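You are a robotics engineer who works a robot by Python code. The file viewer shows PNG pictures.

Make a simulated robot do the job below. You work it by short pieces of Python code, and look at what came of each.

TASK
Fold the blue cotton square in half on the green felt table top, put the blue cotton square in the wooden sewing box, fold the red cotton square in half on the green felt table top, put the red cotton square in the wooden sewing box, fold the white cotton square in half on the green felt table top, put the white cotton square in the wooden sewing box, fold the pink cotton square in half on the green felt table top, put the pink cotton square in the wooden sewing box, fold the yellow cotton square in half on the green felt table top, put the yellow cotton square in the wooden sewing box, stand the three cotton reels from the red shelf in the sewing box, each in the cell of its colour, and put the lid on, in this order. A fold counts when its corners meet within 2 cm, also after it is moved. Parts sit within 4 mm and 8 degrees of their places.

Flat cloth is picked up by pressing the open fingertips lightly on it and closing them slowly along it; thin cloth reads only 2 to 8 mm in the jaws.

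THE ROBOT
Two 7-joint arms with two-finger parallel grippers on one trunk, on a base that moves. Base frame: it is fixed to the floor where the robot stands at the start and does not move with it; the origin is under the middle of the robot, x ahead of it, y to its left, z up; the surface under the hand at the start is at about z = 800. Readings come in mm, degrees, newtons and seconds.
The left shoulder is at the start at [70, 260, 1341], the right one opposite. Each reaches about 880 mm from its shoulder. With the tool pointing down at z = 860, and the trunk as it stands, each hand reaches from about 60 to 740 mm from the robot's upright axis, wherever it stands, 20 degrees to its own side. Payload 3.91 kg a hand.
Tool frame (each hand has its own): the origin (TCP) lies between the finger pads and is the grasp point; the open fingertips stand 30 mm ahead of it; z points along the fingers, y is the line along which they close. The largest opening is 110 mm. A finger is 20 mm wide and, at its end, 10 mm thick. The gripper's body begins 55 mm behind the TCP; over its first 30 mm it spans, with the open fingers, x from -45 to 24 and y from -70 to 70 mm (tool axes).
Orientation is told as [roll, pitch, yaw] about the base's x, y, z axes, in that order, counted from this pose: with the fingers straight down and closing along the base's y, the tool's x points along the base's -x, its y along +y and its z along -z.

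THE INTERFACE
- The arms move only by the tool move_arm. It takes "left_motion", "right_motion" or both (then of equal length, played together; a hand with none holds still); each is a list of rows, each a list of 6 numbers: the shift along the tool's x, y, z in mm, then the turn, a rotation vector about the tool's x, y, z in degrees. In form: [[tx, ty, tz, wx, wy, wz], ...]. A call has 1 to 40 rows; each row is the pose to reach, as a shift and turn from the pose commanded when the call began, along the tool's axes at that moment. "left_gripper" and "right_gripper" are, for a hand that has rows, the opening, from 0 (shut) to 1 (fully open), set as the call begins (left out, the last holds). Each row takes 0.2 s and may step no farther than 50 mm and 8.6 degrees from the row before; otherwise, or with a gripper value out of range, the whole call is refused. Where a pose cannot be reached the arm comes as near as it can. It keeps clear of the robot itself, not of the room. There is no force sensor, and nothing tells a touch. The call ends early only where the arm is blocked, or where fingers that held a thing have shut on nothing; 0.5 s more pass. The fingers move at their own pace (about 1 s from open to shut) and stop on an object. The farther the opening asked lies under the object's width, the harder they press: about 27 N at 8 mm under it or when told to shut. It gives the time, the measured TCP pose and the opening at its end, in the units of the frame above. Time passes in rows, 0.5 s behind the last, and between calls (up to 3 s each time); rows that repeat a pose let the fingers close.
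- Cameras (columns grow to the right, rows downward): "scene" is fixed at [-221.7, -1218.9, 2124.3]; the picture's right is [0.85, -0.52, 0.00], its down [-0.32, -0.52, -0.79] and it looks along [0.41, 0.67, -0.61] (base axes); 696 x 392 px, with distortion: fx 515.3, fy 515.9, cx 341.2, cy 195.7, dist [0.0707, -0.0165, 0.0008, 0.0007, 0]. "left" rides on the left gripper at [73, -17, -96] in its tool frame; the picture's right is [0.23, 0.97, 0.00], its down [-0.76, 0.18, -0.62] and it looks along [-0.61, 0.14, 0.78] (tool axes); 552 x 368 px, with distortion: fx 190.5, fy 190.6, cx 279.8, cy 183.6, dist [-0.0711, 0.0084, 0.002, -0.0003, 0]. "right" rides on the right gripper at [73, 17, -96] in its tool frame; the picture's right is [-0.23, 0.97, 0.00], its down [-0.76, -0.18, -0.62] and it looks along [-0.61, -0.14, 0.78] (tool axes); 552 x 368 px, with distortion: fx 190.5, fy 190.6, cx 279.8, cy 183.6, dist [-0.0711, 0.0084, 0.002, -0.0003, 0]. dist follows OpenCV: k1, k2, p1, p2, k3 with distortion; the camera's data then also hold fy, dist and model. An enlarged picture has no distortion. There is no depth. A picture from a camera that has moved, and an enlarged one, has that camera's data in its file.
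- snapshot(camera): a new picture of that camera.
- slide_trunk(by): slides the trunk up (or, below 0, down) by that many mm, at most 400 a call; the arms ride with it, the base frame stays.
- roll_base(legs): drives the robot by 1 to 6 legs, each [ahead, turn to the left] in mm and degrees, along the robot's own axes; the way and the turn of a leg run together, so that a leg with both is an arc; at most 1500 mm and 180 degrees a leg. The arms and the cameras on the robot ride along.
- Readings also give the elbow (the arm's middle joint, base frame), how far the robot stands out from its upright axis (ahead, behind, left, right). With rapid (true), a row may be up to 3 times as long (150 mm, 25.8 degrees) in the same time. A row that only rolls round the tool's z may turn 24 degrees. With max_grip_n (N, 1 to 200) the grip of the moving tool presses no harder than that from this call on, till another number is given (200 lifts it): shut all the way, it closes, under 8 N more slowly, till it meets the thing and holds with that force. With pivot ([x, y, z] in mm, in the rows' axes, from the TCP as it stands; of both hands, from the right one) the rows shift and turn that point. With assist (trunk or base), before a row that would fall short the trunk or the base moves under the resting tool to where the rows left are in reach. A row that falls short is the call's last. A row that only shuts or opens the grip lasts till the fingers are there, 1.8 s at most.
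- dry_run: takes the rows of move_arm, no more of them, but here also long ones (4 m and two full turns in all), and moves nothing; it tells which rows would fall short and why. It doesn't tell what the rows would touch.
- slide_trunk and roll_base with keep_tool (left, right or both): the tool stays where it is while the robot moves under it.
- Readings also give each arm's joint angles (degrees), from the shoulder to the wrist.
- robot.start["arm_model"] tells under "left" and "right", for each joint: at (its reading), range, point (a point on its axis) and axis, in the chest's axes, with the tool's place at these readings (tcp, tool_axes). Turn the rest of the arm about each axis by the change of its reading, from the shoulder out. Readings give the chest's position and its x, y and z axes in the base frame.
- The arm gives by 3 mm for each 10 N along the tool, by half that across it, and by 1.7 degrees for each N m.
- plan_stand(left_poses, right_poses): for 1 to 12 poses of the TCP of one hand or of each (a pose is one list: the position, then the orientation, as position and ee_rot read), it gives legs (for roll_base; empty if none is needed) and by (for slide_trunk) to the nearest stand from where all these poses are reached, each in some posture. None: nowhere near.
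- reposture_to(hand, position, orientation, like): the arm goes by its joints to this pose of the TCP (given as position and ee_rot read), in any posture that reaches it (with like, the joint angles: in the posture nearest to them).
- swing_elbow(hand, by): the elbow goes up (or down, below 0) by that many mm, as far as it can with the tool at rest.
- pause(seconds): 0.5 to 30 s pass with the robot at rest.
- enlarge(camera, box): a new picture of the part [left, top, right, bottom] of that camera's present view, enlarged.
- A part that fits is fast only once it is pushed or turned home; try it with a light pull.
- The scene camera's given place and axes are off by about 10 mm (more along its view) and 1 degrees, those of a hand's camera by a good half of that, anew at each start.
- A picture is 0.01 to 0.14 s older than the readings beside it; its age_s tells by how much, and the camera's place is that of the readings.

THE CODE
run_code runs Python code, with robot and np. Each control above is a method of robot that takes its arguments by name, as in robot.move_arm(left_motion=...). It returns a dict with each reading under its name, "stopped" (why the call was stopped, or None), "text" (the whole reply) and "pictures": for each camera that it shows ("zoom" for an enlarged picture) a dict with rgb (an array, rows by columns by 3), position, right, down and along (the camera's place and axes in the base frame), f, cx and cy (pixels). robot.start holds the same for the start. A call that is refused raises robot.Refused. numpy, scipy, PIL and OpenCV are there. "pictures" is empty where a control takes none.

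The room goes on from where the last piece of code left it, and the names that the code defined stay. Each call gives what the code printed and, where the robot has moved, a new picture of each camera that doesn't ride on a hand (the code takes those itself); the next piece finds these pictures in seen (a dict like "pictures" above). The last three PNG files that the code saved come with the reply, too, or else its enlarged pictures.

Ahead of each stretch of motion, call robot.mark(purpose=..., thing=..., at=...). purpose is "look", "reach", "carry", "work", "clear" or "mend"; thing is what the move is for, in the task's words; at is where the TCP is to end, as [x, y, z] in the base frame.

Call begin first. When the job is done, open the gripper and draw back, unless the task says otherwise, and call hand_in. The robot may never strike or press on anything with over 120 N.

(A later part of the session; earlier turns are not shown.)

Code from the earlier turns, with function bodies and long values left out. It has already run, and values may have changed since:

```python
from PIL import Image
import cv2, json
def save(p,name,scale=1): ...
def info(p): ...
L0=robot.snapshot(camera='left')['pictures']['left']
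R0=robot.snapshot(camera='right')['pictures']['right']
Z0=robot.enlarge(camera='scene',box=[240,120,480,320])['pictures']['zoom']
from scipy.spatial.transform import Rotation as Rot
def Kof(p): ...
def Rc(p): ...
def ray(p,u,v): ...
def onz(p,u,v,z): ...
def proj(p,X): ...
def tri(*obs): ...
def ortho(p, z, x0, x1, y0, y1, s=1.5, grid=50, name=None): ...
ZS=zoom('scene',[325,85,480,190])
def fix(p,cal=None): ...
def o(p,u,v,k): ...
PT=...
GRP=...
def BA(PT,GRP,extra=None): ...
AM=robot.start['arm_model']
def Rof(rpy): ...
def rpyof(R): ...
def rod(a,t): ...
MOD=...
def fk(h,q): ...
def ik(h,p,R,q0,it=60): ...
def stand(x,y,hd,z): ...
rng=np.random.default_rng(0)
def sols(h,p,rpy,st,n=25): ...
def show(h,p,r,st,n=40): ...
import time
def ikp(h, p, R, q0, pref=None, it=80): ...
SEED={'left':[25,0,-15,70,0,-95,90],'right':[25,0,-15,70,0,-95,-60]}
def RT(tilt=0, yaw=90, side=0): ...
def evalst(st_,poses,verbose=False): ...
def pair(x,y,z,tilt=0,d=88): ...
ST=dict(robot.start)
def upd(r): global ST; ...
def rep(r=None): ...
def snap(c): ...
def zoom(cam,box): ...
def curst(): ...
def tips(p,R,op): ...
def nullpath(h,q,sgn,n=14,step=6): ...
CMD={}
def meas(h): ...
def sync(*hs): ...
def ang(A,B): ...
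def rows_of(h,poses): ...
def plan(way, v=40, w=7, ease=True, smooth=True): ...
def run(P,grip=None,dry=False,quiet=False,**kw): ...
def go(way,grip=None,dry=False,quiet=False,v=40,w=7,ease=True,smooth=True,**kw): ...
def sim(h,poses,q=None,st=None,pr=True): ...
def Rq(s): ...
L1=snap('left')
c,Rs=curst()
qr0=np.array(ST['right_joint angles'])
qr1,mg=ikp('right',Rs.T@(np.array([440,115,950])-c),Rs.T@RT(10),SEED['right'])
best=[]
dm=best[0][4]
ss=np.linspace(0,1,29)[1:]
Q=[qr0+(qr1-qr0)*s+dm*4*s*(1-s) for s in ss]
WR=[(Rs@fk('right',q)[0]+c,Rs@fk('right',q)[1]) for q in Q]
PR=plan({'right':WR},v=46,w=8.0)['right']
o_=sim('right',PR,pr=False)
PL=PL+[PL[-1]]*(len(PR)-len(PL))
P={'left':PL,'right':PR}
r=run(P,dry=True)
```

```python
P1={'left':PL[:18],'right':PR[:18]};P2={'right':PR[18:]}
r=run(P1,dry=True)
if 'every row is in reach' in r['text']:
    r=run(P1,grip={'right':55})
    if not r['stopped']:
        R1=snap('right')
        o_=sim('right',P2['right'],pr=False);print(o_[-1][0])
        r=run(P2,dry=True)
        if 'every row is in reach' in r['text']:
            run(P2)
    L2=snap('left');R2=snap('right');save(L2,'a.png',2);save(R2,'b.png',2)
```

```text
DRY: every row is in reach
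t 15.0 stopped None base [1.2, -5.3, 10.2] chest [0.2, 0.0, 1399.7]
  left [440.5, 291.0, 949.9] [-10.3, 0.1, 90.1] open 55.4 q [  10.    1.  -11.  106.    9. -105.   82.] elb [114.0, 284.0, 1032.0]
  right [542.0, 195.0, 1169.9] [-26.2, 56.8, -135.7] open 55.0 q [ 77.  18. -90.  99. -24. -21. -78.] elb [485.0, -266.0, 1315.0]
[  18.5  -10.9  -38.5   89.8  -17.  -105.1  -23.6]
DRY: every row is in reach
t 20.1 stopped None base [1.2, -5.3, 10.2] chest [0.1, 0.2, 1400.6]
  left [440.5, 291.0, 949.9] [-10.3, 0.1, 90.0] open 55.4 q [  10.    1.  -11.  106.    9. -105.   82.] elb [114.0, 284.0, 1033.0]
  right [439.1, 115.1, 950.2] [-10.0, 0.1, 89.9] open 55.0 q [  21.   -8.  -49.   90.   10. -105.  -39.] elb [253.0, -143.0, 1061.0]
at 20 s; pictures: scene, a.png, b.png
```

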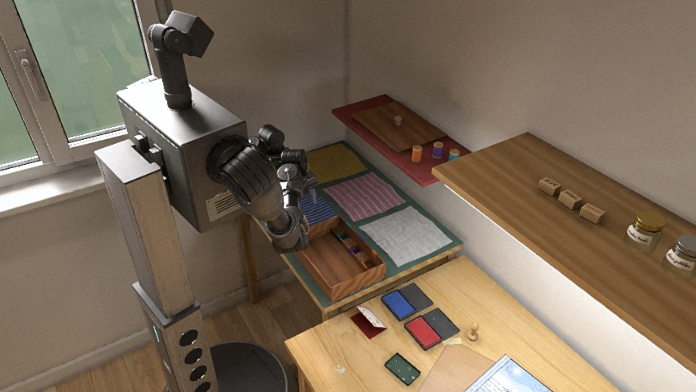

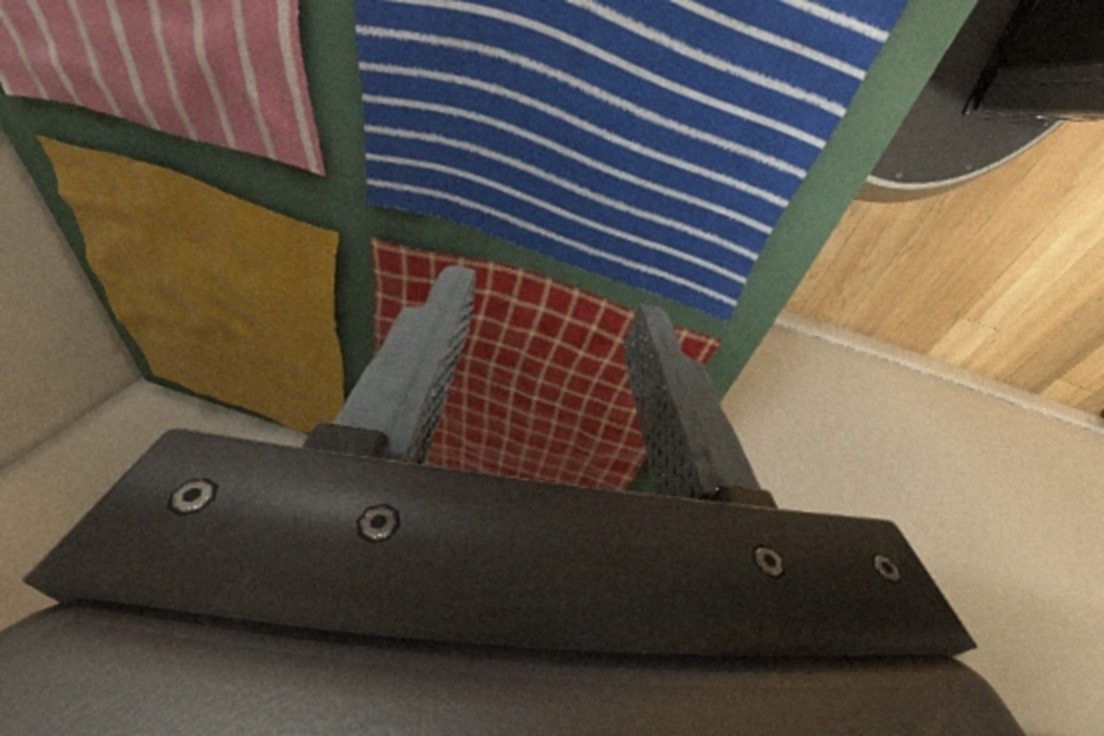

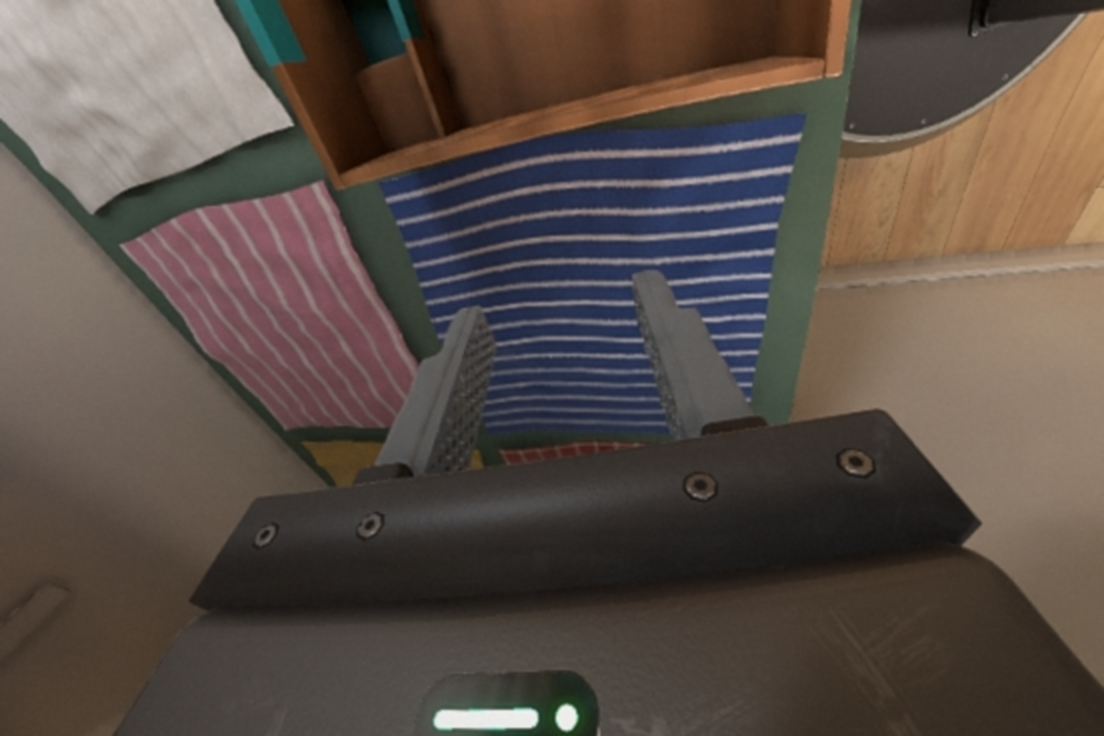

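```python
def add(n,*obs): PT.setdefault(n,[]).extend(obs)
add('p_nl',o(L1,802,52,2),o(L2,325,176,2))
add('p_fl',o(L1,591,160,2),o(R2,285,429,2),o(ZS,352,482,1.5))
add('y_nr',o(L1,834,103,2),o(L2,337,232,2));add('y_fr',o(L1,607,177,2),o(L2,37,135,2));add('y_nl',o(L1,905,345,2))
add('r_fr',o(L1,877,82,2),o(L2,372,239,2),o(L0,540,152,2),o(Z0,253,130,1))
add('bl_fl',o(L1,857,43,2),o(L2,368,205,2),o(L0,525,150,2),o(Z0,261,138,1))
add('bl_nl',o(L2,730,321,2),o(R0,766,95,2));add('r_nr',o(L2,720,342,2),o(R0,776,91,2))
add('w_nl',o(R2,294,125,2));add('w_fl',o(R2,93,214,2));add('p_nr',o(R2,324,181,2));add('p_fr',o(R2,120,245,2));add('bl_nr',o(R2,805,114,2))
add('b_fl',o(R2,338,189,2));add('b_nl',o(R2,838,76,2))
GRP['cloth']+=['p_fl','r_fr','bl_fl','bl_nl','r_nr']
X=BA(PT,GRP)
for n in X: print(n,X[n],[np.round(np.linalg.norm(proj(fix(p),X[n])[0]-[u,v]),1).item() for p,u,v in PT[n]])
def toolpts(h,pts):
    p,R=meas(h);return np.array([p+R@np.array(x) for x in pts])
def overlay(p,pts,name,k=2,col=(255,0,0)):
    im=np.array(Image.fromarray(p['rgb']).resize((int(p['rgb'].shape[1]*k),int(p['rgb'].shape[0]*k)),Image.LANCZOS))
    for u,v in proj(fix(p),pts): cv2.drawMarker(im,(int(round((u+.5)*k-.5)),int(round((v+.5)*k-.5))),col,0,10,1)
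    Image.fromarray(im).save(name)
for h,nm in (('left','a.png'),('right','b.png')):
    z=zoom(h,[190,110,360,220]);op=ST[h+'_opening']/2
    overlay(z,toolpts(h,[(sx*10,sy*(op+e),30) for sx in(-1,1) for sy in(-1,1) for e in (0,10)]),nm)
```

```text
cost 37.71973496444141 220 {'scene': [np.float64(-2.9), np.float64(4.17), np.float64(14.54), np.float64(-0.04), np.float64(-0.02), np.float64(-0.09)], 'left': [np.float64(1.68), np.float64(1.2), np.float64(11.32), np.float64(-0.31), np.float64(0.13), np.float64(0.33)], 'right': [np.float64(1.7), np.float64(0.24), np.float64(0.75), np.float64(-0.13), np.float64(-0.09), np.float64(-0.32)]}
b_nl [340.3  61.  871.2] [1.2, 0.7, 0.2]
b_nr [ 342.7 -238.3  870.7] [0.7, 0.7]
b_fr [ 553.8 -239.1  870.9] [0.5, 0.8]
b_fl [553.2  60.2 870.6] [1.0, 1.2, 9.1, 0.2]
w_nl [617.4  24.8 806.2] [0.5, 0.8, 0.2, 0.4]
w_nr [ 621.2 -224.1  805.9] [0.1, 0.7, 0.6]
w_fl [867.3  26.  806.3] [0.3, 0.6, 0.3]
w_fr [ 871.3 -223.6  806.4] [0.5, 0.4]
p_nr [618.   59.3 806.7] [1.0, 0.6, 0.4, 0.9]
p_nl [618.7 307.6 805.9] [0.6, 0.3, 0.3, 0.8, 0.1]
p_fr [868.3  55.  805.9] [0.7, 0.4, 0.5]
y_nr [613.1 344.6 806.3] [0.5, 0.2, 0.7, 0.6, 0.7]
y_fr [865.1 328.8 806.6] [0.3, 0.5, 0.8, 0.4]
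y_fl [879.2 576.9 806.1] [0.4, 1.0, 0.7]
y_nl [627.6 593.9 806.5] [1.1, 0.8, 0.3]
bl_nr [328.4  82.5 805.4] [1.1, 0.6, 0.4]
t_fr [ 904.  -247.2  800.6] [0.2, 0.2]
t_fl [905.  600.2 800.8] [0.2, 0.6, 0.3]
s_nr [ 674.1 -239.7 1159.8] [0.0, 0.1]
s_nl [ 675.4  318.5 1160.1] [0.3, 0.3]
s_fl [ 928.   317.6 1159.6] [0.1, 0.2]
l_nr [ 704.8  -68.8 1170.4] [1.0, 1.5, 0.2]
l_fl [ 920.   229.6 1170.2] [0.2, 0.2]
orange [ 736.  -127.  1207.7] [0.1, 0.1]
purple [ 808.  -145.7 1208.1] [0.6, 0.9]
p_fl [868.6 303.9 806.6] [0.5, 0.8, 0.4]
r_fr [586.8 342.1 806.4] [0.4, 0.1, 0.3, 1.2]
bl_fl [589.5 317.7 805.7] [0.5, 1.4, 0.3, 1.5]
bl_nl [338.8 326.8 806.3] [0.1, 0.4]
r_nr [337.2 343.9 806.1] [0.2, 0.4]
at 20 s; pictures: a.png, b.png
```

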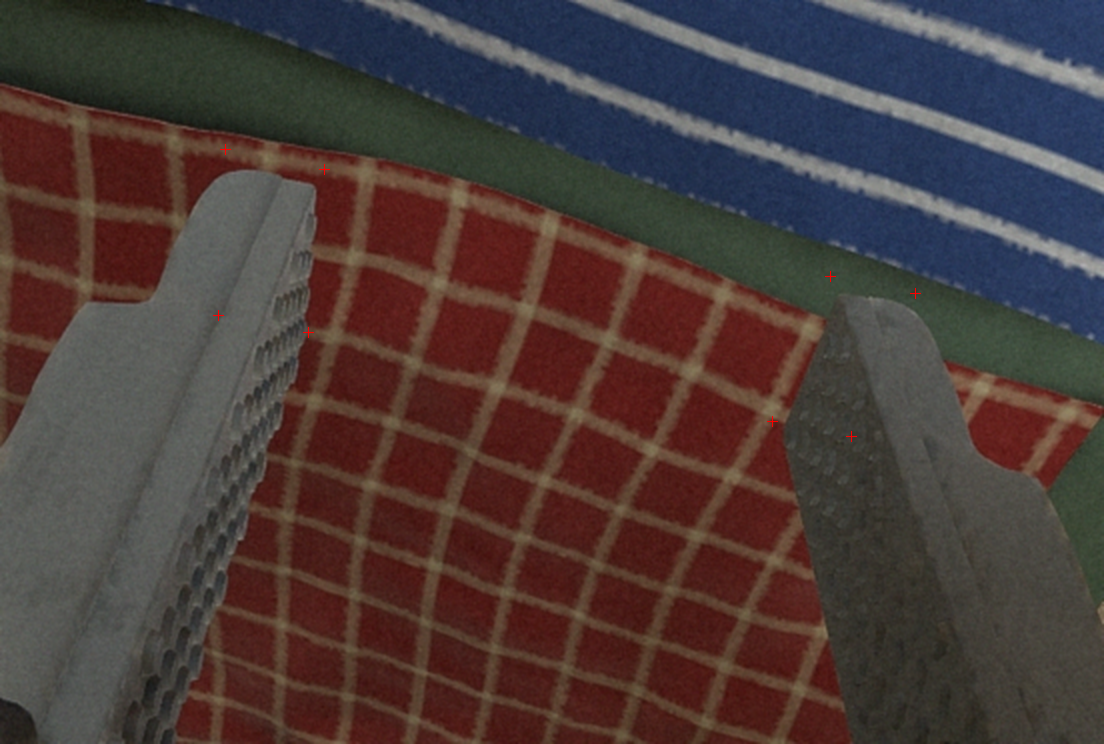

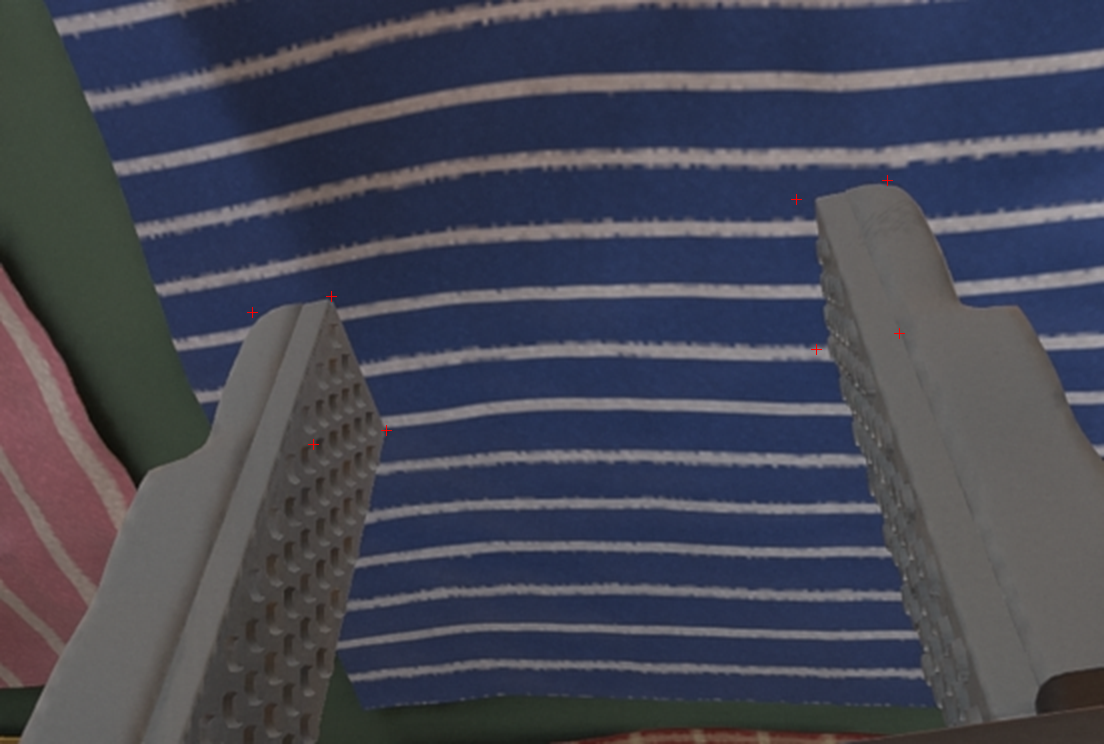

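```python
PT['b_fl'].pop(2)
def two(cx,cy,z,rot=0,tilt=0,d=88,dz=(0,0)):
    Rz=Rot.from_euler('z',rot,degrees=True).as_matrix()
    return {'left':(np.array([cx,cy,z+dz[0]])+Rz@[0,d,0],Rz@RT(tilt)),'right':(np.array([cx,cy,z+dz[1]])+Rz@[0,-d,0],Rz@RT(tilt))}
def ways(*T): return {h:[t[h] for t in T] for h in ('left','right')}
def lag(): return {h:(meas(h)[0]-CMD[h][0]).round(1).tolist()+[ST[h+'_opening']] for h in ('left','right')}
def look(k=2,box=None):
    global Lp,Rp
    Lp=snap('left') if box is None else zoom('left',box);Rp=snap('right') if box is None else zoom('right',box)
    save(Lp,'l.png',k);save(Rp,'r.png',k)
robot.mark(purpose='reach',thing='blue cotton square',at=[462,288,833])
go(ways(two(458,200,880,-2.3),two(459,200,841,-2.3)),v=25);print(lag());look()
L3,R3=Lp,Rp
```

```text
t 21.4 stopped None base [1.2, -5.3, 10.2] chest [0.8, -0.0, 1399.7]
  left [456.3, 288.7, 914.6] [-5.1, -0.1, 89.0] open 55.4 q [  13.   -0.  -11.   95.    9. -103.   81.] elb [136.0, 281.1, 1038.0]
  right [443.9, 114.5, 937.0] [-8.1, -0.2, 89.5] open 55.0 q [  22.   -8.  -52.   86.   26. -104.  -52.] elb [259.0, -140.0, 1064.0]
{'left': [-6.2, 0.8, 73.6, 55.4], 'right': [-11.6, 2.4, 96.0, 55.0]}
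at 21 s; pictures: scene, l.png, r.png
```

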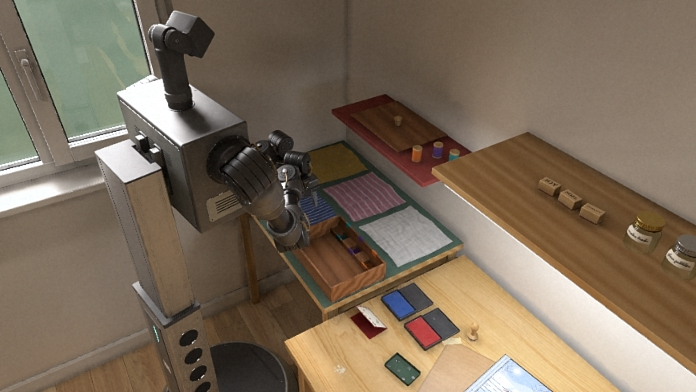

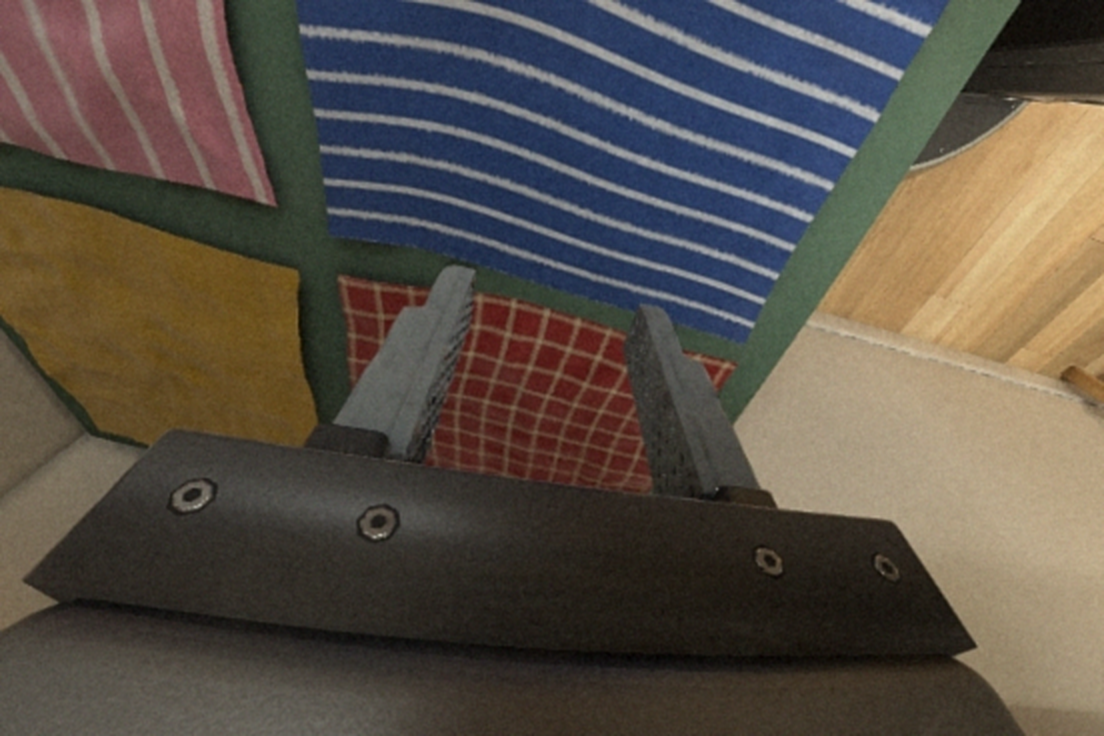

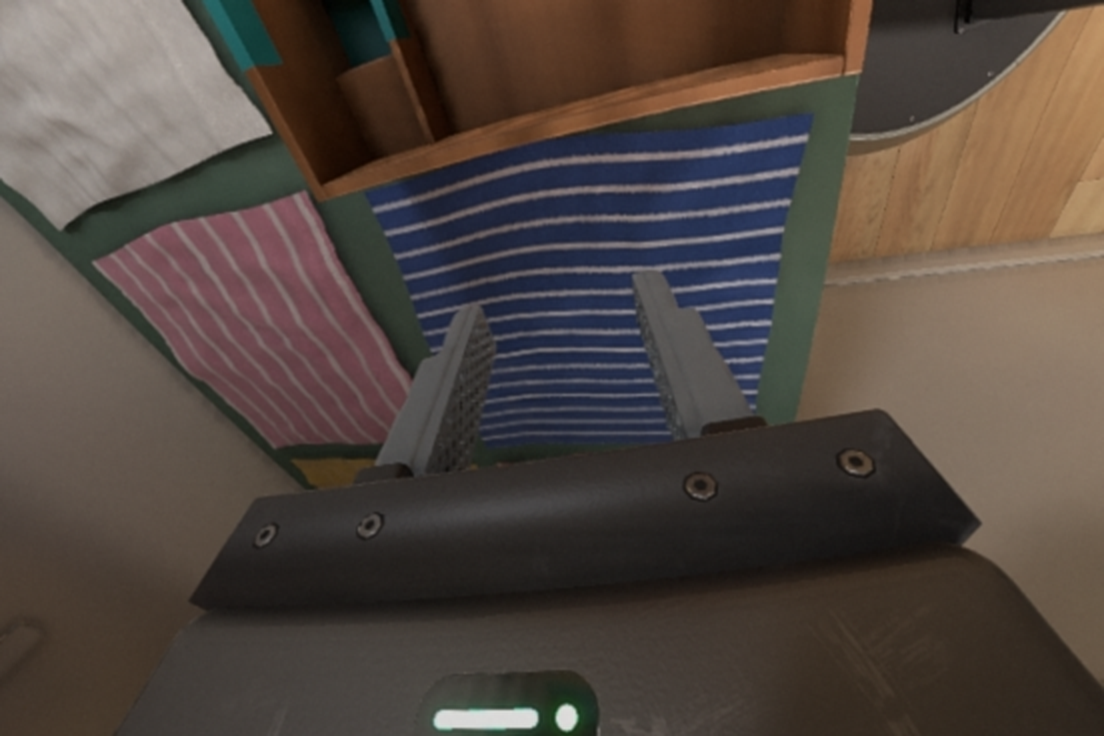

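```python
print(ST['text']);print({k:v for k,v in ST.items() if k not in('text','pictures')}.keys())
sync()
T=ways(two(458,200,880,-2.3),two(459,200,841,-2.3))
go(T,v=25,dry=True);go({'right':T['right']},v=25,dry=True)
```

```text
t: 21.4
left_position: [456.3, 288.7, 914.6]
left_ee_rot: [-5.1, -0.1, 89.0]
left_opening: 55.4
left_joint angles: [12.8, -0.4, -10.8, 95.4, 8.9, -103.1, 80.8]
left_elbow: [136.0, 281.1, 1038.0]
right_position: [443.9, 114.5, 937.0]
right_ee_rot: [-8.1, -0.2, 89.5]
right_opening: 55.0
right_joint angles: [22.5, -7.9, -52.4, 86.4, 25.5, -103.8, -51.7]
right_elbow: [259.0, -140.0, 1064.0]
right hand out of reach, approached as far as the arm can: row 2 (row 2: the arm would meet the robot's body; short by 24.0 mm and 3.0 degrees)
left joints allow a turn about the tool's z of: [80.0, -130.0]
right joints allow a turn about the tool's z of: [10.0, 0.0]
trunk travel left (down, up): [-910.0, 30.0]
robot x, y, heading: [1.2, -5.3, 10.2]
stands out: [560.0, 280.0, 320.0, 320.0]
chest position: [0.8, -0.0, 1399.7]
chest axes: [[0.9839, 0.1787, -0.0006], [-0.1787, 0.9839, 0.0001], [0.0006, 0.0, 1.0]]
dict_keys(['stopped', 't', 'left_position', 'left_ee_rot', 'left_opening', 'left_joint angles', 'left_elbow', 'right_position', 'right_ee_rot', 'right_opening', 'right_joint angles', 'right_elbow', 'right hand out of reach, approached as far as the arm can', "left joints allow a turn about the tool's z of", "right joints allow a turn about the tool's z of", 'trunk travel left (down, up)', 'robot x, y, heading', 'stands out', 'chest position', 'chest axes'])
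DRY: right hand would fall short: row 1, 2, 3, 4, 5, 6 (row 1: the arm would meet the robot's body; short by 12.0 mm and 2.0 degrees; another posture of the arm reaches the last pose; with assist the robot looks for a place from which the rows are in reach)
DRY: right hand would fall short: row 1, 2, 3, 4, 5, 6 (row 1: the arm would meet the robot's body; short by 12.0 mm and 2.0 degrees; another posture of the arm reaches the last pose; with assist the robot looks for a place from which the rows are in reach)
at 21 s; pictures: scene
```

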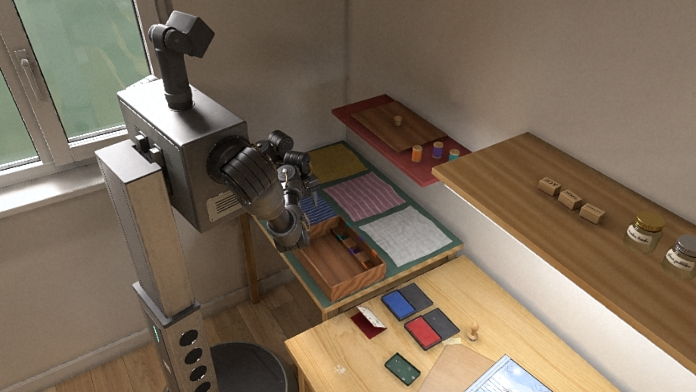

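```python
def dry1(h,dp,R=None):
    p,R0_=CMD[h];r=robot.dry_run(**{h+'_motion':rows_of(h,plan({h:[(p+np.array(dp),R0_ if R is None else R)]},v=15)[h])});print(h,dp,r['text'][:230])
dry1('right',[0,0,-20]);dry1('right',[0,-30,-60]);dry1('right',[0,-60,-100],RT(0));dry1('right',[0,10,30]);dry1('right',[-30,0,0]);dry1('right',[20,0,0]);dry1('right',[0,15,0]);dry1('right',[-40,10,-60])
dry1('left',[0,-10,0]);dry1('left',[0,-20,0]);dry1('left',[0,-40,0]);dry1('left',[-12,-20,22]);dry1('left',[-12,-40,22])
print(robot.plan_stand(left_poses=[[462,288,835,0,0,88]],right_poses=[[455,112,835,0,0,88]]))
```

```text
right [0, 0, -20] right hand would fall short: row 1, 2 (row 1: the arm would meet the robot's body; short by 10.0 mm and 0.0 degrees; another posture of the arm reaches the last pose; with assist the robot looks for a place from which the rows are
right [0, -30, -60] every row is in reach
right [0, -60, -100] right hand would fall short: row 3, 4, 5, 6, 7, 8, 9, 10 (row 3: the arm would meet the robot's body; short by 7.0 mm and 0.0 degrees; another posture of the arm reaches the last pose; with assist the robot looks for a place from 
right [0, 10, 30] every row is in reach
right [-30, 0, 0] every row is in reach
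right [20, 0, 0] every row is in reach
right [0, 15, 0] right hand would fall short: row 1 (row 1: the arm would meet the robot's body; short by 15.0 mm and 0.0 degrees; another posture of the arm reaches the last pose; with assist the robot looks for a place from which the rows are in
right [-40, 10, -60] right hand would fall short: row 2, 3, 4, 5, 6, 7 (row 2: the arm would meet the robot's body; short by 6.0 mm and 0.0 degrees; another posture of the arm reaches the last pose; with assist the robot looks for a place from which t
left [0, -10, 0] every row is in reach
left [0, -20, 0] every row is in reach
left [0, -40, 0] every row is in reach
left [-12, -20, 22] every row is in reach
left [-12, -40, 22] every row is in reach
{'stopped': None, 'text': 'legs: []\nby: -200.0', 'legs': [], 'by': -200.0, 'pictures': {}}
at 21 s; pictures: scene
```

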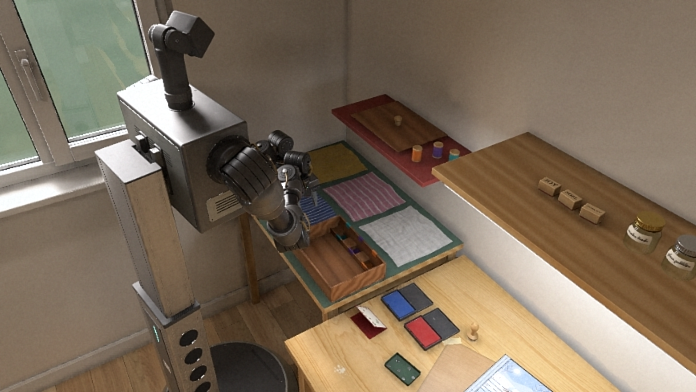

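```python
for h in MOD: MOD[h]['rng']=np.array(AM[h]['range'],float);MOD[h]['rng'][1,0]=-8
def pr(cx,cy,z,rot=0,tilt=0,d=88):
    t=two(cx,cy,z,rot,tilt,d);return [(h,t[h][0].round(0),t[h][1]) for h in t]
SETS={'blue':pr(459,200,833,-2.3)+pr(459,200,975,0,20)+pr(390,200,840,0,10),
'red':pr(462,467,833,0,0,84)+pr(462,440,975,0,20,84)+pr(390,420,840,0,10,84),
'box':pr(375,-89,1040,0,25)+pr(375,-89,965,0,15)+pr(485,-89,845,0,0),
'white':pr(744,-99,833)+pr(720,-99,975,0,35)+pr(620,-99,840,0,10),
'pink':pr(743,181,833)+pr(700,181,975,0,35)+pr(600,181,840,0,10),
'yellow':pr(746,461,833,-3.5,0,84)+pr(700,440,975,0,35,84)+pr(600,420,840,0,10,84)}
t0=time.time()
for name,(xs,ys,hds) in {'blue':([0],[0],[17,23,29]),'box':([0,-50],[0],[-6,-12,-18])}.items():
    res=sorted([(round(evalst((x,y,hd,z),SETS[name])),x,y,hd,z) for x in xs for y in ys for hd in hds for z in (1340,1400,1425)],reverse=True)
    print(name,res[:8])
for name,cen in {'red':(462,467),'white':(744,-99),'pink':(743,181),'yellow':(746,461)}.items():
    b=np.degrees(np.arctan2(cen[1],cen[0]))
    res=sorted([(round(evalst((d*np.cos(np.radians(b)),d*np.sin(np.radians(b)),b+dh,z),SETS[name])),d,round(b+dh),z) for d in (100,150,200,250,300,350) for dh in (-5,0,5,10) for z in (1340,1400)],reverse=True)
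    print(name,res[:14])
print(time.time()-t0)
```

```text
blue [(0, 0, 0, 23, 1425), (0, 0, 0, 23, 1400), (-1, 0, 0, 17, 1425), (-1, 0, 0, 17, 1400), (-1, 0, 0, 17, 1340), (-3, 0, 0, 23, 1340), (-4, 0, 0, 29, 1425), (-4, 0, 0, 29, 1400)]
box [(0, 0, 0, -6, 1425), (-2, 0, 0, -12, 1425), (-2, -50, 0, -6, 1425), (-2, -50, 0, -6, 1400), (-2, -50, 0, -12, 1425), (-2, -50, 0, -12, 1400), (-4, 0, 0, -6, 1400), (-4, 0, 0, -18, 1425)]
red [(-3, 150, 40, 1400), (-5, 200, 40, 1400), (-5, 100, 40, 1400), (-6, 200, 45, 1400), (-6, 150, 45, 1400), (-6, 100, 40, 1340), (-7, 200, 50, 1400), (-8, 250, 40, 1400), (-8, 100, 45, 1400), (-8, 100, 45, 1340), (-9, 250, 45, 1400), (-9, 200, 55, 1400), (-9, 150, 50, 1400), (-10, 250, 50, 1400)]
white [(3, 350, 2, 1340), (3, 300, -8, 1400), (3, 300, -8, 1340), (2, 350, 2, 1400), (2, 300, -3, 1340), (1, 300, -3, 1400), (1, 250, -8, 1400), (1, 250, -8, 1340), (0, 350, -3, 1340), (0, 300, -13, 1340), (-1, 300, 2, 1400), (-1, 300, 2, 1340), (-1, 250, -3, 1400), (-1, 250, -3, 1340)]
pink [(4, 350, 9, 1400), (3, 350, 14, 1400), (2, 300, 14, 1400), (1, 350, 19, 1400), (1, 300, 9, 1400), (1, 300, 9, 1340), (0, 250, 14, 1400), (0, 250, 14, 1340), (-1, 350, 24, 1400), (-1, 300, 19, 1400), (-1, 300, 14, 1340), (-1, 200, 14, 1400), (-2, 250, 9, 1400), (-2, 250, 9, 1340)]
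yellow [(-5, 300, 27, 1400), (-5, 300, 27, 1340), (-6, 350, 37, 1400), (-6, 350, 27, 1340), (-7, 350, 32, 1400), (-8, 350, 32, 1340), (-8, 350, 27, 1400), (-8, 300, 32, 1340), (-8, 250, 27, 1340), (-10, 350, 37, 1340), (-11, 300, 37, 1340), (-12, 350, 42, 1340), (-99, 350, 42, 1400), (-99, 300, 42, 1400)]
10.044643878936768
at 21 s; pictures: none, as the robot has not moved
```

```python
import re
def first_short(txt):
    m=re.search(r'would fall short: row (\d+)',txt);return int(m.group(1)) if m else None
c,Rs=curst()
def probe(h,f,dz,tilt,lean=0):
    sg=-1 if h=='right' else 1
    R=Rs@RT(tilt,90,lean);p0,R0_=CMD[h]
    lat=np.arange(240,-41,-10)
    poses=[(c+Rs@[440,sg*200,-450],Rs@RT(15)),(c+Rs@[f,sg*260,dz],R)]+[(c+Rs@[f,sg*y,dz],R) for y in lat]
    txt=robot.dry_run(**{h+'_motion':rows_of(h,poses)})['text'];k=first_short(txt)
    if k is None: return '<-40'
    why=re.search(r'\(row \d+: ([^;]*)',txt).group(1)
    return (str(lat[k-3]+10) if k>3 else 'X')+('b' if 'body' in why else re.sub(r'\D','',why[:8])and 'j'+re.sub(r'\D','',why[:8]) or '?')
for tilt,dzs in ((0,(-590,-567,-510,-460)),(20,(-560,-500,-430,-370)),(35,(-500,-430,-370))):
    for dz in dzs:
        print('tilt',tilt,'dz',dz,{f:probe('right',f,dz,tilt) for f in (330,380,430,480,530,580,630,680)})
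```

```text
tilt 0 dz -590 {330: '<-40', 380: '10b', 430: '60b', 480: '110b', 530: '130b', 580: '100b', 630: '180?', 680: 'X?'}
tilt 0 dz -567 {330: '<-40', 380: '-10b', 430: '40b', 480: '90b', 530: '110b', 580: '90b', 630: '110?', 680: 'X?'}
tilt 0 dz -510 {330: '<-40', 380: '-30b', 430: '10b', 480: '40b', 530: '<-40', 580: '70b', 630: '60b', 680: '190?'}
tilt 0 dz -460 {330: 'Xj6', 380: 'Xj6', 430: '30b', 480: '10b', 530: '30b', 580: '<-40', 630: '50b', 680: '80?'}
tilt 20 dz -560 {330: '50b', 380: '0b', 430: '20b', 480: '40b', 530: '60b', 580: '20b', 630: '80b', 680: '70?'}
tilt 20 dz -500 {330: '<-40', 380: '<-40', 430: '<-40', 480: '<-40', 530: '10b', 580: '60b', 630: '60b', 680: '70b'}
tilt 20 dz -430 {330: '110b', 380: '70b', 430: '<-40', 480: '<-40', 530: '<-40', 580: '-20b', 630: '20b', 680: '50b'}
tilt 20 dz -370 {330: 'Xj4', 380: '150b', 430: '60b', 480: '<-40', 530: '<-40', 580: '<-40', 630: '-20b', 680: '10b'}
tilt 35 dz -500 {330: '90b', 380: '60b', 430: '40b', 480: '20b', 530: '50b', 580: '-10b', 630: '-10b', 680: '20b'}
tilt 35 dz -430 {330: 'X?', 380: 'X?', 430: '<-40', 480: '<-40', 530: '<-40', 580: '-30b', 630: '-20b', 680: '-10b'}
tilt 35 dz -370 {330: 'Xj4', 380: '150b', 430: '110b', 480: '<-40', 530: '<-40', 580: '<-40', 630: '<-40', 680: '-10b'}
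at 21 s; pictures: scene
```

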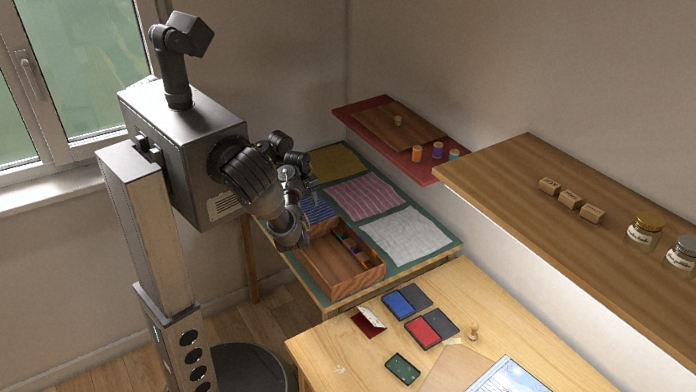

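```python
def shortmsg(r):
    return [f'{k}: {v}' for k,v in r.items() if 'out of reach' in k]
def run(P,grip=None,dry=False,quiet=False,check=True,**kw):
    a={h+'_motion':rows_of(h,P[h]) for h in P}
    if dry or check:
        r=robot.dry_run(**a)
        if dry: print('DRY:',r['text']);return r
        if 'every row is in reach' not in r['text']: raise RuntimeError('DRY '+r['text'])
    for h,g in (grip or {}).items(): a[h+'_gripper']=float(g)/110
    r=upd(robot.move_arm(**a,**kw))
    for h in P: CMD[h]=P[h][-1]
    if r['stopped'] or shortmsg(r):
        print('!!',r['text']);sync(*P);raise RuntimeError('move ended early')
    elif not quiet: rep()
    return r
upd(robot.roll_base(legs=[[0,12]],keep_tool='both'));rep()
upd(robot.slide_trunk(by=-55));rep();sync()
go(ways(two(459,200,841,-2.3)),v=25,dry=True)
```

```text
t 24.0 stopped None base [-0.4, -2.8, 22.3] chest [0.2, -0.1, 1399.7]
  left [455.8, 289.1, 914.3] [-5.1, -0.2, 89.1] open 55.4 q [ 20.  -7. -21.  83.   7. -99.  82.] elb [131.0, 276.0, 1058.0]
  right [443.2, 114.8, 936.9] [-7.9, -0.2, 89.5] open 55.0 q [  19.    2.  -48.   98.   28. -108.  -47.] elb [294.0, -153.0, 1048.0]
t 25.2 stopped None base [-0.4, -2.8, 22.2] chest [0.1, 0.0, 1344.9]
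  left [456.4, 289.3, 859.5] [-5.2, -0.2, 89.1] open 55.4 q [ 20.  -7. -20.  83.   6. -99.  82.] elb [132.0, 276.0, 1004.0]
  right [443.7, 114.7, 882.0] [-7.9, -0.2, 89.5] open 55.0 q [  19.    2.  -48.   98.   28. -108.  -47.] elb [294.0, -153.0, 994.0]
DRY: every row is in reach
at 25 s; pictures: scene
```

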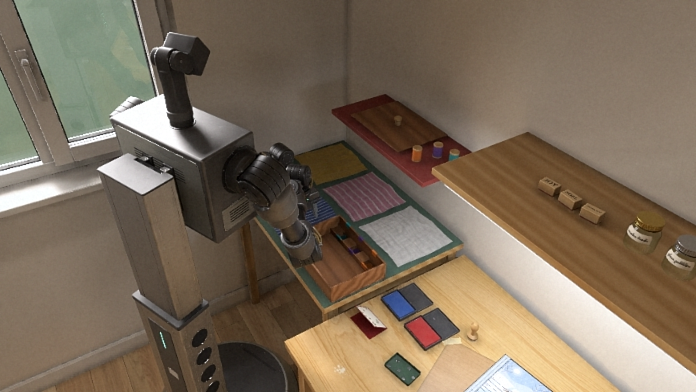

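```python
go(ways(two(459,200,832,-2.3),two(465,200,975,-2.3,15),two(440,200,945,-2.3,15),two(375,200,845,-2.3,10)),v=35,dry=True)
go(ways(two(459,200,839,-2.3)),v=20);print(lag())
go(ways(two(459,200,833,-2.3)),v=4,quiet=True);print(lag());look()
```

```text
DRY: right hand would fall short: row 4, 5, 6, 7, 8, 9, 10, 11, 12 (row 4: the arm would meet the robot's body; short by 4.0 mm and 0.0 degrees; another posture of the arm reaches the last pose; with assist the robot looks for a place from which the rows are in reach)
t 26.6 stopped None base [-0.4, -2.8, 22.2] chest [0.2, 0.0, 1344.9]
  left [462.2, 287.4, 838.8] [0.1, 0.1, 87.6] open 55.4 q [ 23.  -8. -20.  74.   5. -98.  82.] elb [152.0, 275.0, 1014.0]
  right [454.9, 112.3, 838.3] [-0.2, 0.0, 88.0] open 55.0 q [  16.   -4.  -36.   87.   27. -104.  -57.] elb [267.0, -125.0, 991.0]
{'left': [-0.3, -0.5, -0.2, 55.4], 'right': [-0.6, 0.2, -0.7, 55.0]}
{'left': [-0.1, -0.1, -0.7, 55.4], 'right': [-0.4, 0.3, -0.3, 55.0]}
at 27 s; pictures: scene, l.png, r.png
```

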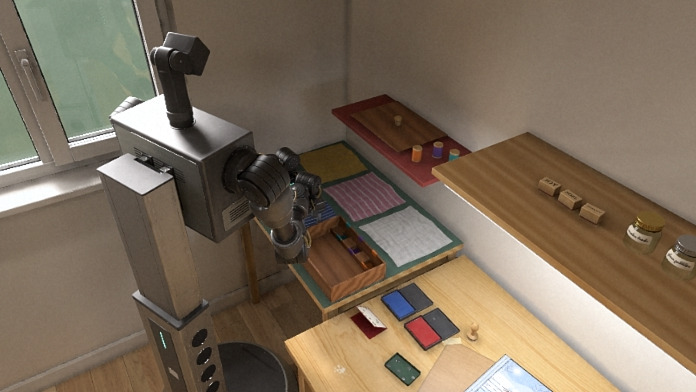

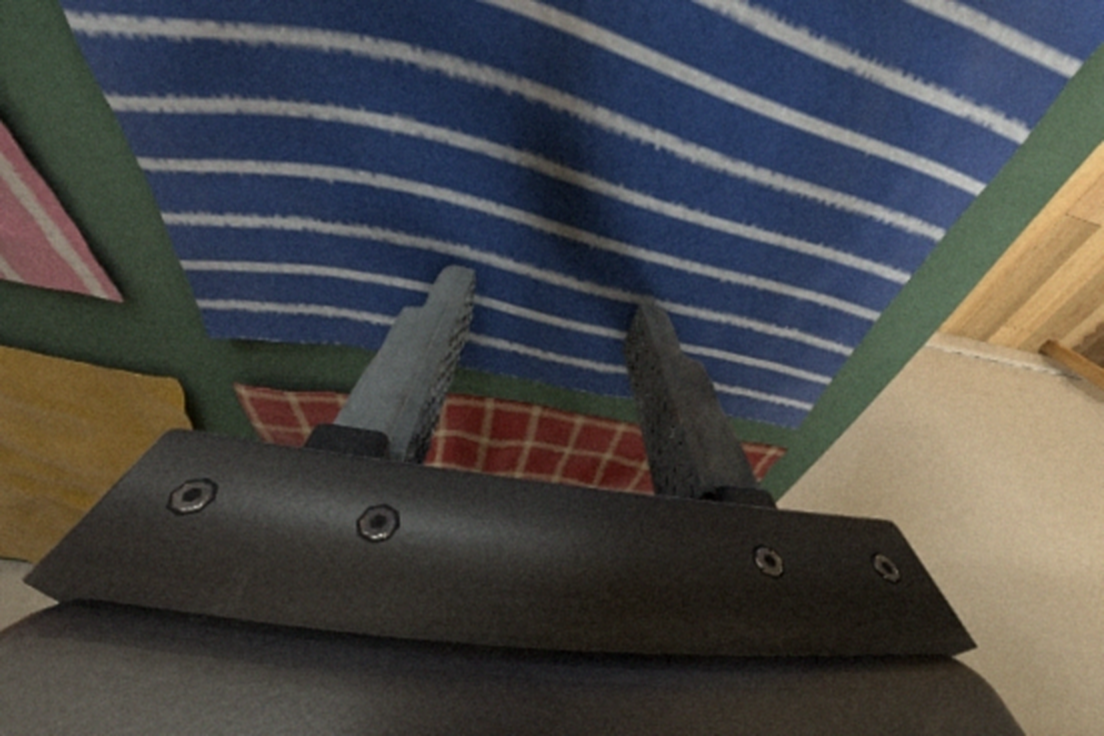

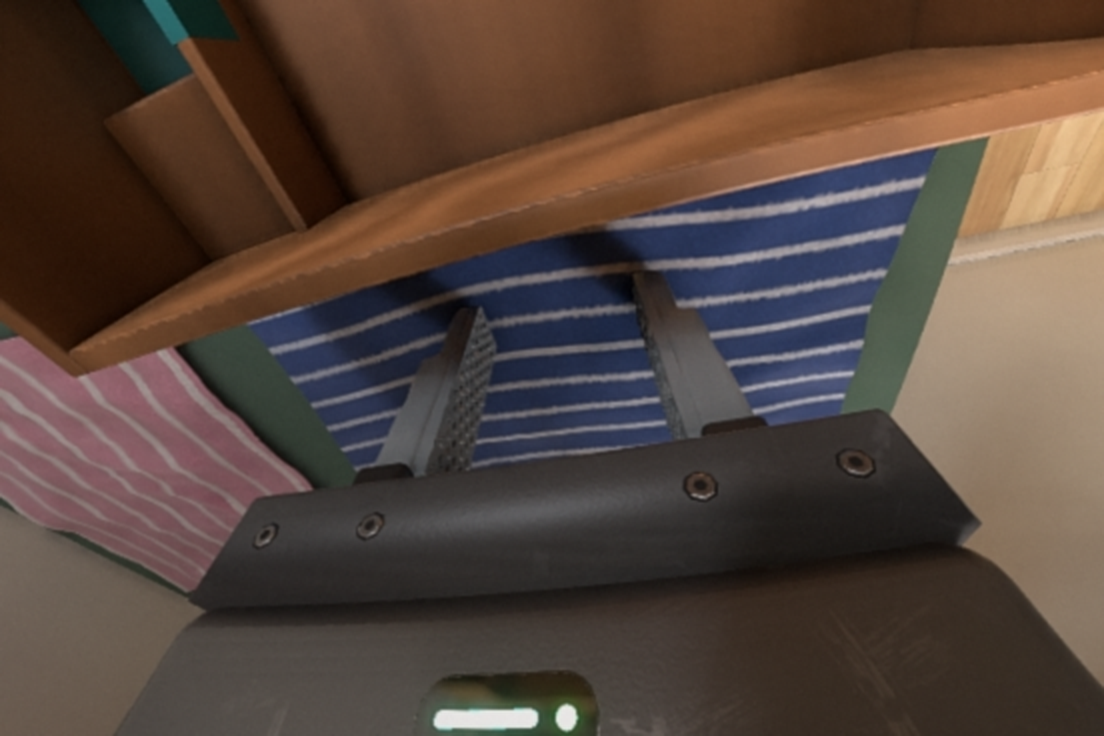

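```python
for tl,xx in ((25,465),(30,480),(35,490),(25,490)):
    go(ways(two(xx,200,975,-2.3,tl),two(xx-30,200,945,-2.3,tl),two(xx-90,200,848,-2.3,15)),v=35,dry=True)
robot.mark(purpose='work',thing='blue cotton square',at=[462,288,830])
go(ways(two(459,200,830,-2.3)),v=4,quiet=True);print(lag())
```

```text
DRY: right hand would fall short: row 2, 3, 4, 5, 6, 7, 8, 9, 10, 11 (row 2: the arm would meet the robot's body; short by 25.0 mm and 3.0 degrees; another posture of the arm reaches the last pose; with assist the robot looks for a place from which the rows are in reach)
DRY: right hand would fall short: row 2, 3, 4, 5, 6, 7, 8, 9, 10, 11 (row 2: the arm would meet the robot's body; short by 22.0 mm and 3.0 degrees; another posture of the arm reaches the last pose; with assist the robot looks for a place from which the rows are in reach)
DRY: left hand would fall short: row 5, 6 (row 5: the arm would meet the robot's body; short by 3.0 mm and 3.0 degrees; another posture of the arm reaches the last pose; with assist the robot looks for a place from which the rows are in reach)
right hand would fall short: row 2, 3, 4, 5, 6, 7, 8, 9, 10, 11 (row 2: the arm would meet the robot's body; short by 17.0 mm and 2.0 degrees; another posture of the arm reaches the last pose; with assist the robot looks for a place from which the rows are in reach)
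DRY: right hand would fall short: row 2, 3, 4, 5, 6, 7, 8, 9, 10, 11 (row 2: the arm would meet the robot's body; short by 15.0 mm and 2.0 degrees; another posture of the arm reaches the last pose; with assist the robot looks for a place from which the rows are in reach)
{'left': [-0.0, -0.2, 1.4, 55.4], 'right': [-0.5, 0.2, 1.0, 54.6]}
at 28 s; pictures: scene
```

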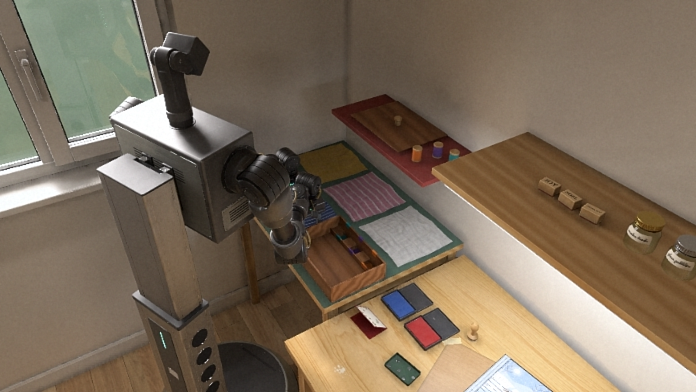

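```python
def dryp(h,ws,v=15,w=4,showsim=False):
    Pp=plan({h:ws},v=v,w=w,ease=False)[h];txt=robot.dry_run(**{h+'_motion':rows_of(h,Pp)})['text'];k=first_short(txt)
    o_=sim(h,Pp,pr=False)
    if k is None: print(h,'ok',ws[-1][0].round(0),o_[-1][0].round(0));return True
    print(h,'short at',k,'of',len(Pp),Pp[k-1][0].round(0),'simq',o_[k-1][0].round(0),re.search(r'\(row \d+: ([^;]*)',txt).group(1));return False
for (x,y,z,tl) in [(459,200,975,0),(459,200,975,20),(459,200,975,35),(459,170,975,20),(459,140,975,20),(430,200,975,20),(430,200,975,10),(520,200,975,10),(520,200,975,25),(459,200,832,20),(400,200,832,0),(520,200,832,0)]:
    print((x,y,z,tl),end=' ');dryp('right',[two(x,y,z,-2.3,tl)['right']])
for (x,y,z,tl) in [(459,200,975,0),(459,200,975,20),(459,200,975,35),(430,200,975,20)]:
    print((x,y,z,tl),end=' ');dryp('left',[two(x,y,z,-2.3,tl)['left']])
```

```text
(459, 200, 975, 0) right short at 6 of 10 [455. 112. 917.] simq [  16.   -6.  -28.   98.    6. -113.  -42.] the arm would meet the robot's body
(459, 200, 975, 20) right short at 5 of 10 [455. 112. 902.] simq [  22.    4.  -50.  100.   28. -111.  -44.] the arm would meet the robot's body
(459, 200, 975, 35) right short at 4 of 10 [455. 112. 888.] simq [  22.    6.  -55.   99.   29. -106.  -40.] the arm would meet the robot's body
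(459, 170, 975, 20) right short at 5 of 10 [455.  97. 902.] simq [  21.    6.  -49.  102.   28. -111.  -44.] the arm would meet the robot's body
(459, 140, 975, 20) right short at 5 of 11 [455.  85. 896.] simq [  19.    6.  -47.  103.   28. -111.  -46.] the arm would meet the robot's body
(430, 200, 975, 20) right short at 4 of 10 [444. 112. 888.] simq [  20.    3.  -49.   99.   28. -109.  -45.] the arm would meet the robot's body
(430, 200, 975, 10) right short at 5 of 10 [441. 112. 902.] simq [  18.    0.  -42.  100.   20. -113.  -43.] the arm would meet the robot's body
(520, 200, 975, 10) right short at 8 of 11 [500. 112. 935.] simq [  21.   -4.  -27.   97.   -0. -113.  -38.] the arm would meet the robot's body
(520, 200, 975, 25) right short at 7 of 11 [494. 112. 922.] simq [  26.    6.  -51.   99.   27. -109.  -43.] the arm would meet the robot's body
(459, 200, 832, 20) right ok [455. 112. 832.] [ 21.   7. -62.  91.  32. -94. -37.]
(400, 200, 832, 0) right ok [396. 112. 832.] [  12.   -2.  -44.   93.   29. -105.  -50.]
(520, 200, 832, 0) right ok [516. 112. 832.] [  22.   -6.  -29.   76.   31. -100.  -67.]
(459, 200, 975, 0) left short at 8 of 10 [463. 288. 946.] simq [  28.   -6.  -26.   87.   16. -113.   76.] joint 6 at its end (1 is at the shoulder)
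(459, 200, 975, 20) left ok [463. 288. 975.] [  25.    1.  -37.  103.   43. -107.   62.]
(459, 200, 975, 35) left ok [463. 288. 975.] [ 14.  -6. -25. 110.  37. -90.  55.]
(430, 200, 975, 20) left ok [434. 288. 975.] [  23.    5.  -40.  109.   44. -109.   65.]
at 28 s; pictures: scene
```

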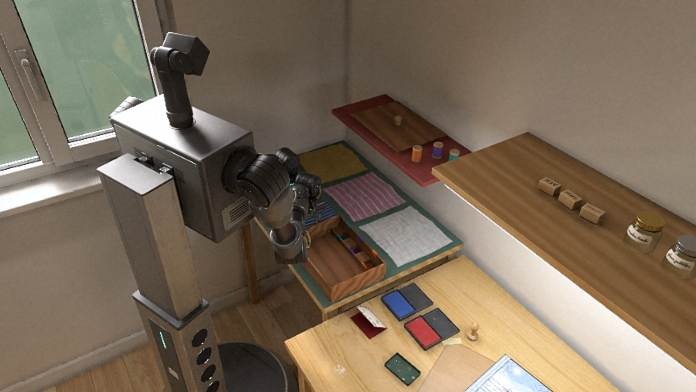

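```python
def two(cx,cy,z,rot=0,tilt=0,d=88,dz=(0,0),lean=(0,0)):
    # lean>0: fingers point to the left (+y); turned about the fingertips
    Rz=Rot.from_euler('z',rot,degrees=True).as_matrix();out={}
    for i,(h,s) in enumerate((('left',1),('right',-1))):
        R=Rz@RT(tilt,90,lean[i]);tip=np.array([cx,cy,z+dz[i]-30])+Rz@[0,s*d,0]
        out[h]=(tip-30*R[:,2],R)
    return out
print(two(0,0,830,lean=(0,15))['right'][1][:,2])
for (x,y,z,tl,ln) in [(459,200,945,0,15),(459,200,945,10,15),(480,200,945,10,15),(480,200,945,10,10),(490,200,945,15,12),(459,200,945,10,22)]:
    print((x,y,z,tl,ln),end=' ');dryp('right',[two(x,y,z,-2.3,tl,lean=(0,ln))['right']])
for (x,y,z,tl) in [(459,200,945,10),(480,200,945,10),(490,200,945,15)]:
    print((x,y,z,tl),end=' ');dryp('left',[two(x,y,z,-2.3,tl)['left']])
```

```text
[ 0.   0.3 -1. ]
(459, 200, 945, 0, 15) right ok [455. 104. 944.] [  13.   -6.  -25.  109.   25. -113.  -62.]
(459, 200, 945, 10, 15) right ok [450. 105. 944.] [  13.    2.  -37.  113.   28. -107.  -55.]
(480, 200, 945, 10, 15) right ok [471. 105. 944.] [  14.    0.  -33.  111.   28. -106.  -59.]
(480, 200, 945, 10, 10) right ok [471. 107. 944.] [  18.    2.  -39.  108.   28. -110.  -53.]
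(490, 200, 945, 15, 12) right ok [479. 106. 943.] [  18.    5.  -41.  110.   28. -105.  -51.]
(459, 200, 945, 10, 22) right ok [450. 101. 942.] [   7.   -4.  -28.  116.   29. -102.  -67.]
(459, 200, 945, 10) left ok [457. 288. 945.] [  28.    0.  -38.   94.   44. -112.   61.]
(480, 200, 945, 10) left ok [478. 288. 945.] [  31.   -2.  -39.   88.   50. -110.   56.]
(490, 200, 945, 15) left ok [486. 288. 944.] [  28.   -3.  -35.   90.   47. -105.   55.]
at 28 s; pictures: scene
```

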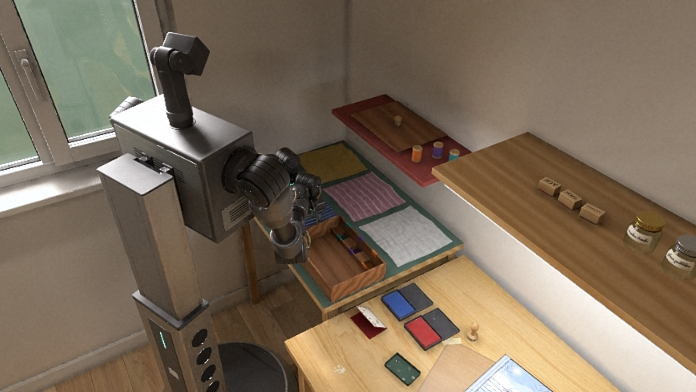

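```python
def hold(n=1,hs=('left','right')): return {h:[CMD[h]]*n for h in hs}
def grip(o_,n=1,hs=('left','right'),**kw):
    return run(hold(n,hs),grip={h:o_ for h in hs},quiet=True,check=False,**kw)
def both(name='lr.png',box=None,k=1.5):
    global Lp,Rp
    Lp=snap('left') if box is None else zoom('left',box);Rp=snap('right') if box is None else zoom('right',box)
    im=np.hstack([Lp['rgb'],Rp['rgb']]);im=Image.fromarray(im);im.resize((int(im.width*k),int(im.height*k)),Image.LANCZOS).save(name)
ZB_=[170,80,400,234]
grip(42);print(lag());grip(29);print(lag());both('a.png',ZB_)
```

```text
{'left': [-0.3, -0.4, 1.4, 42.5], 'right': [-1.2, 0.3, 1.0, 41.7]}
{'left': [-0.5, -0.6, 1.4, 28.5], 'right': [-1.0, -0.1, 1.0, 28.5]}
at 30 s; pictures: scene, a.png
```

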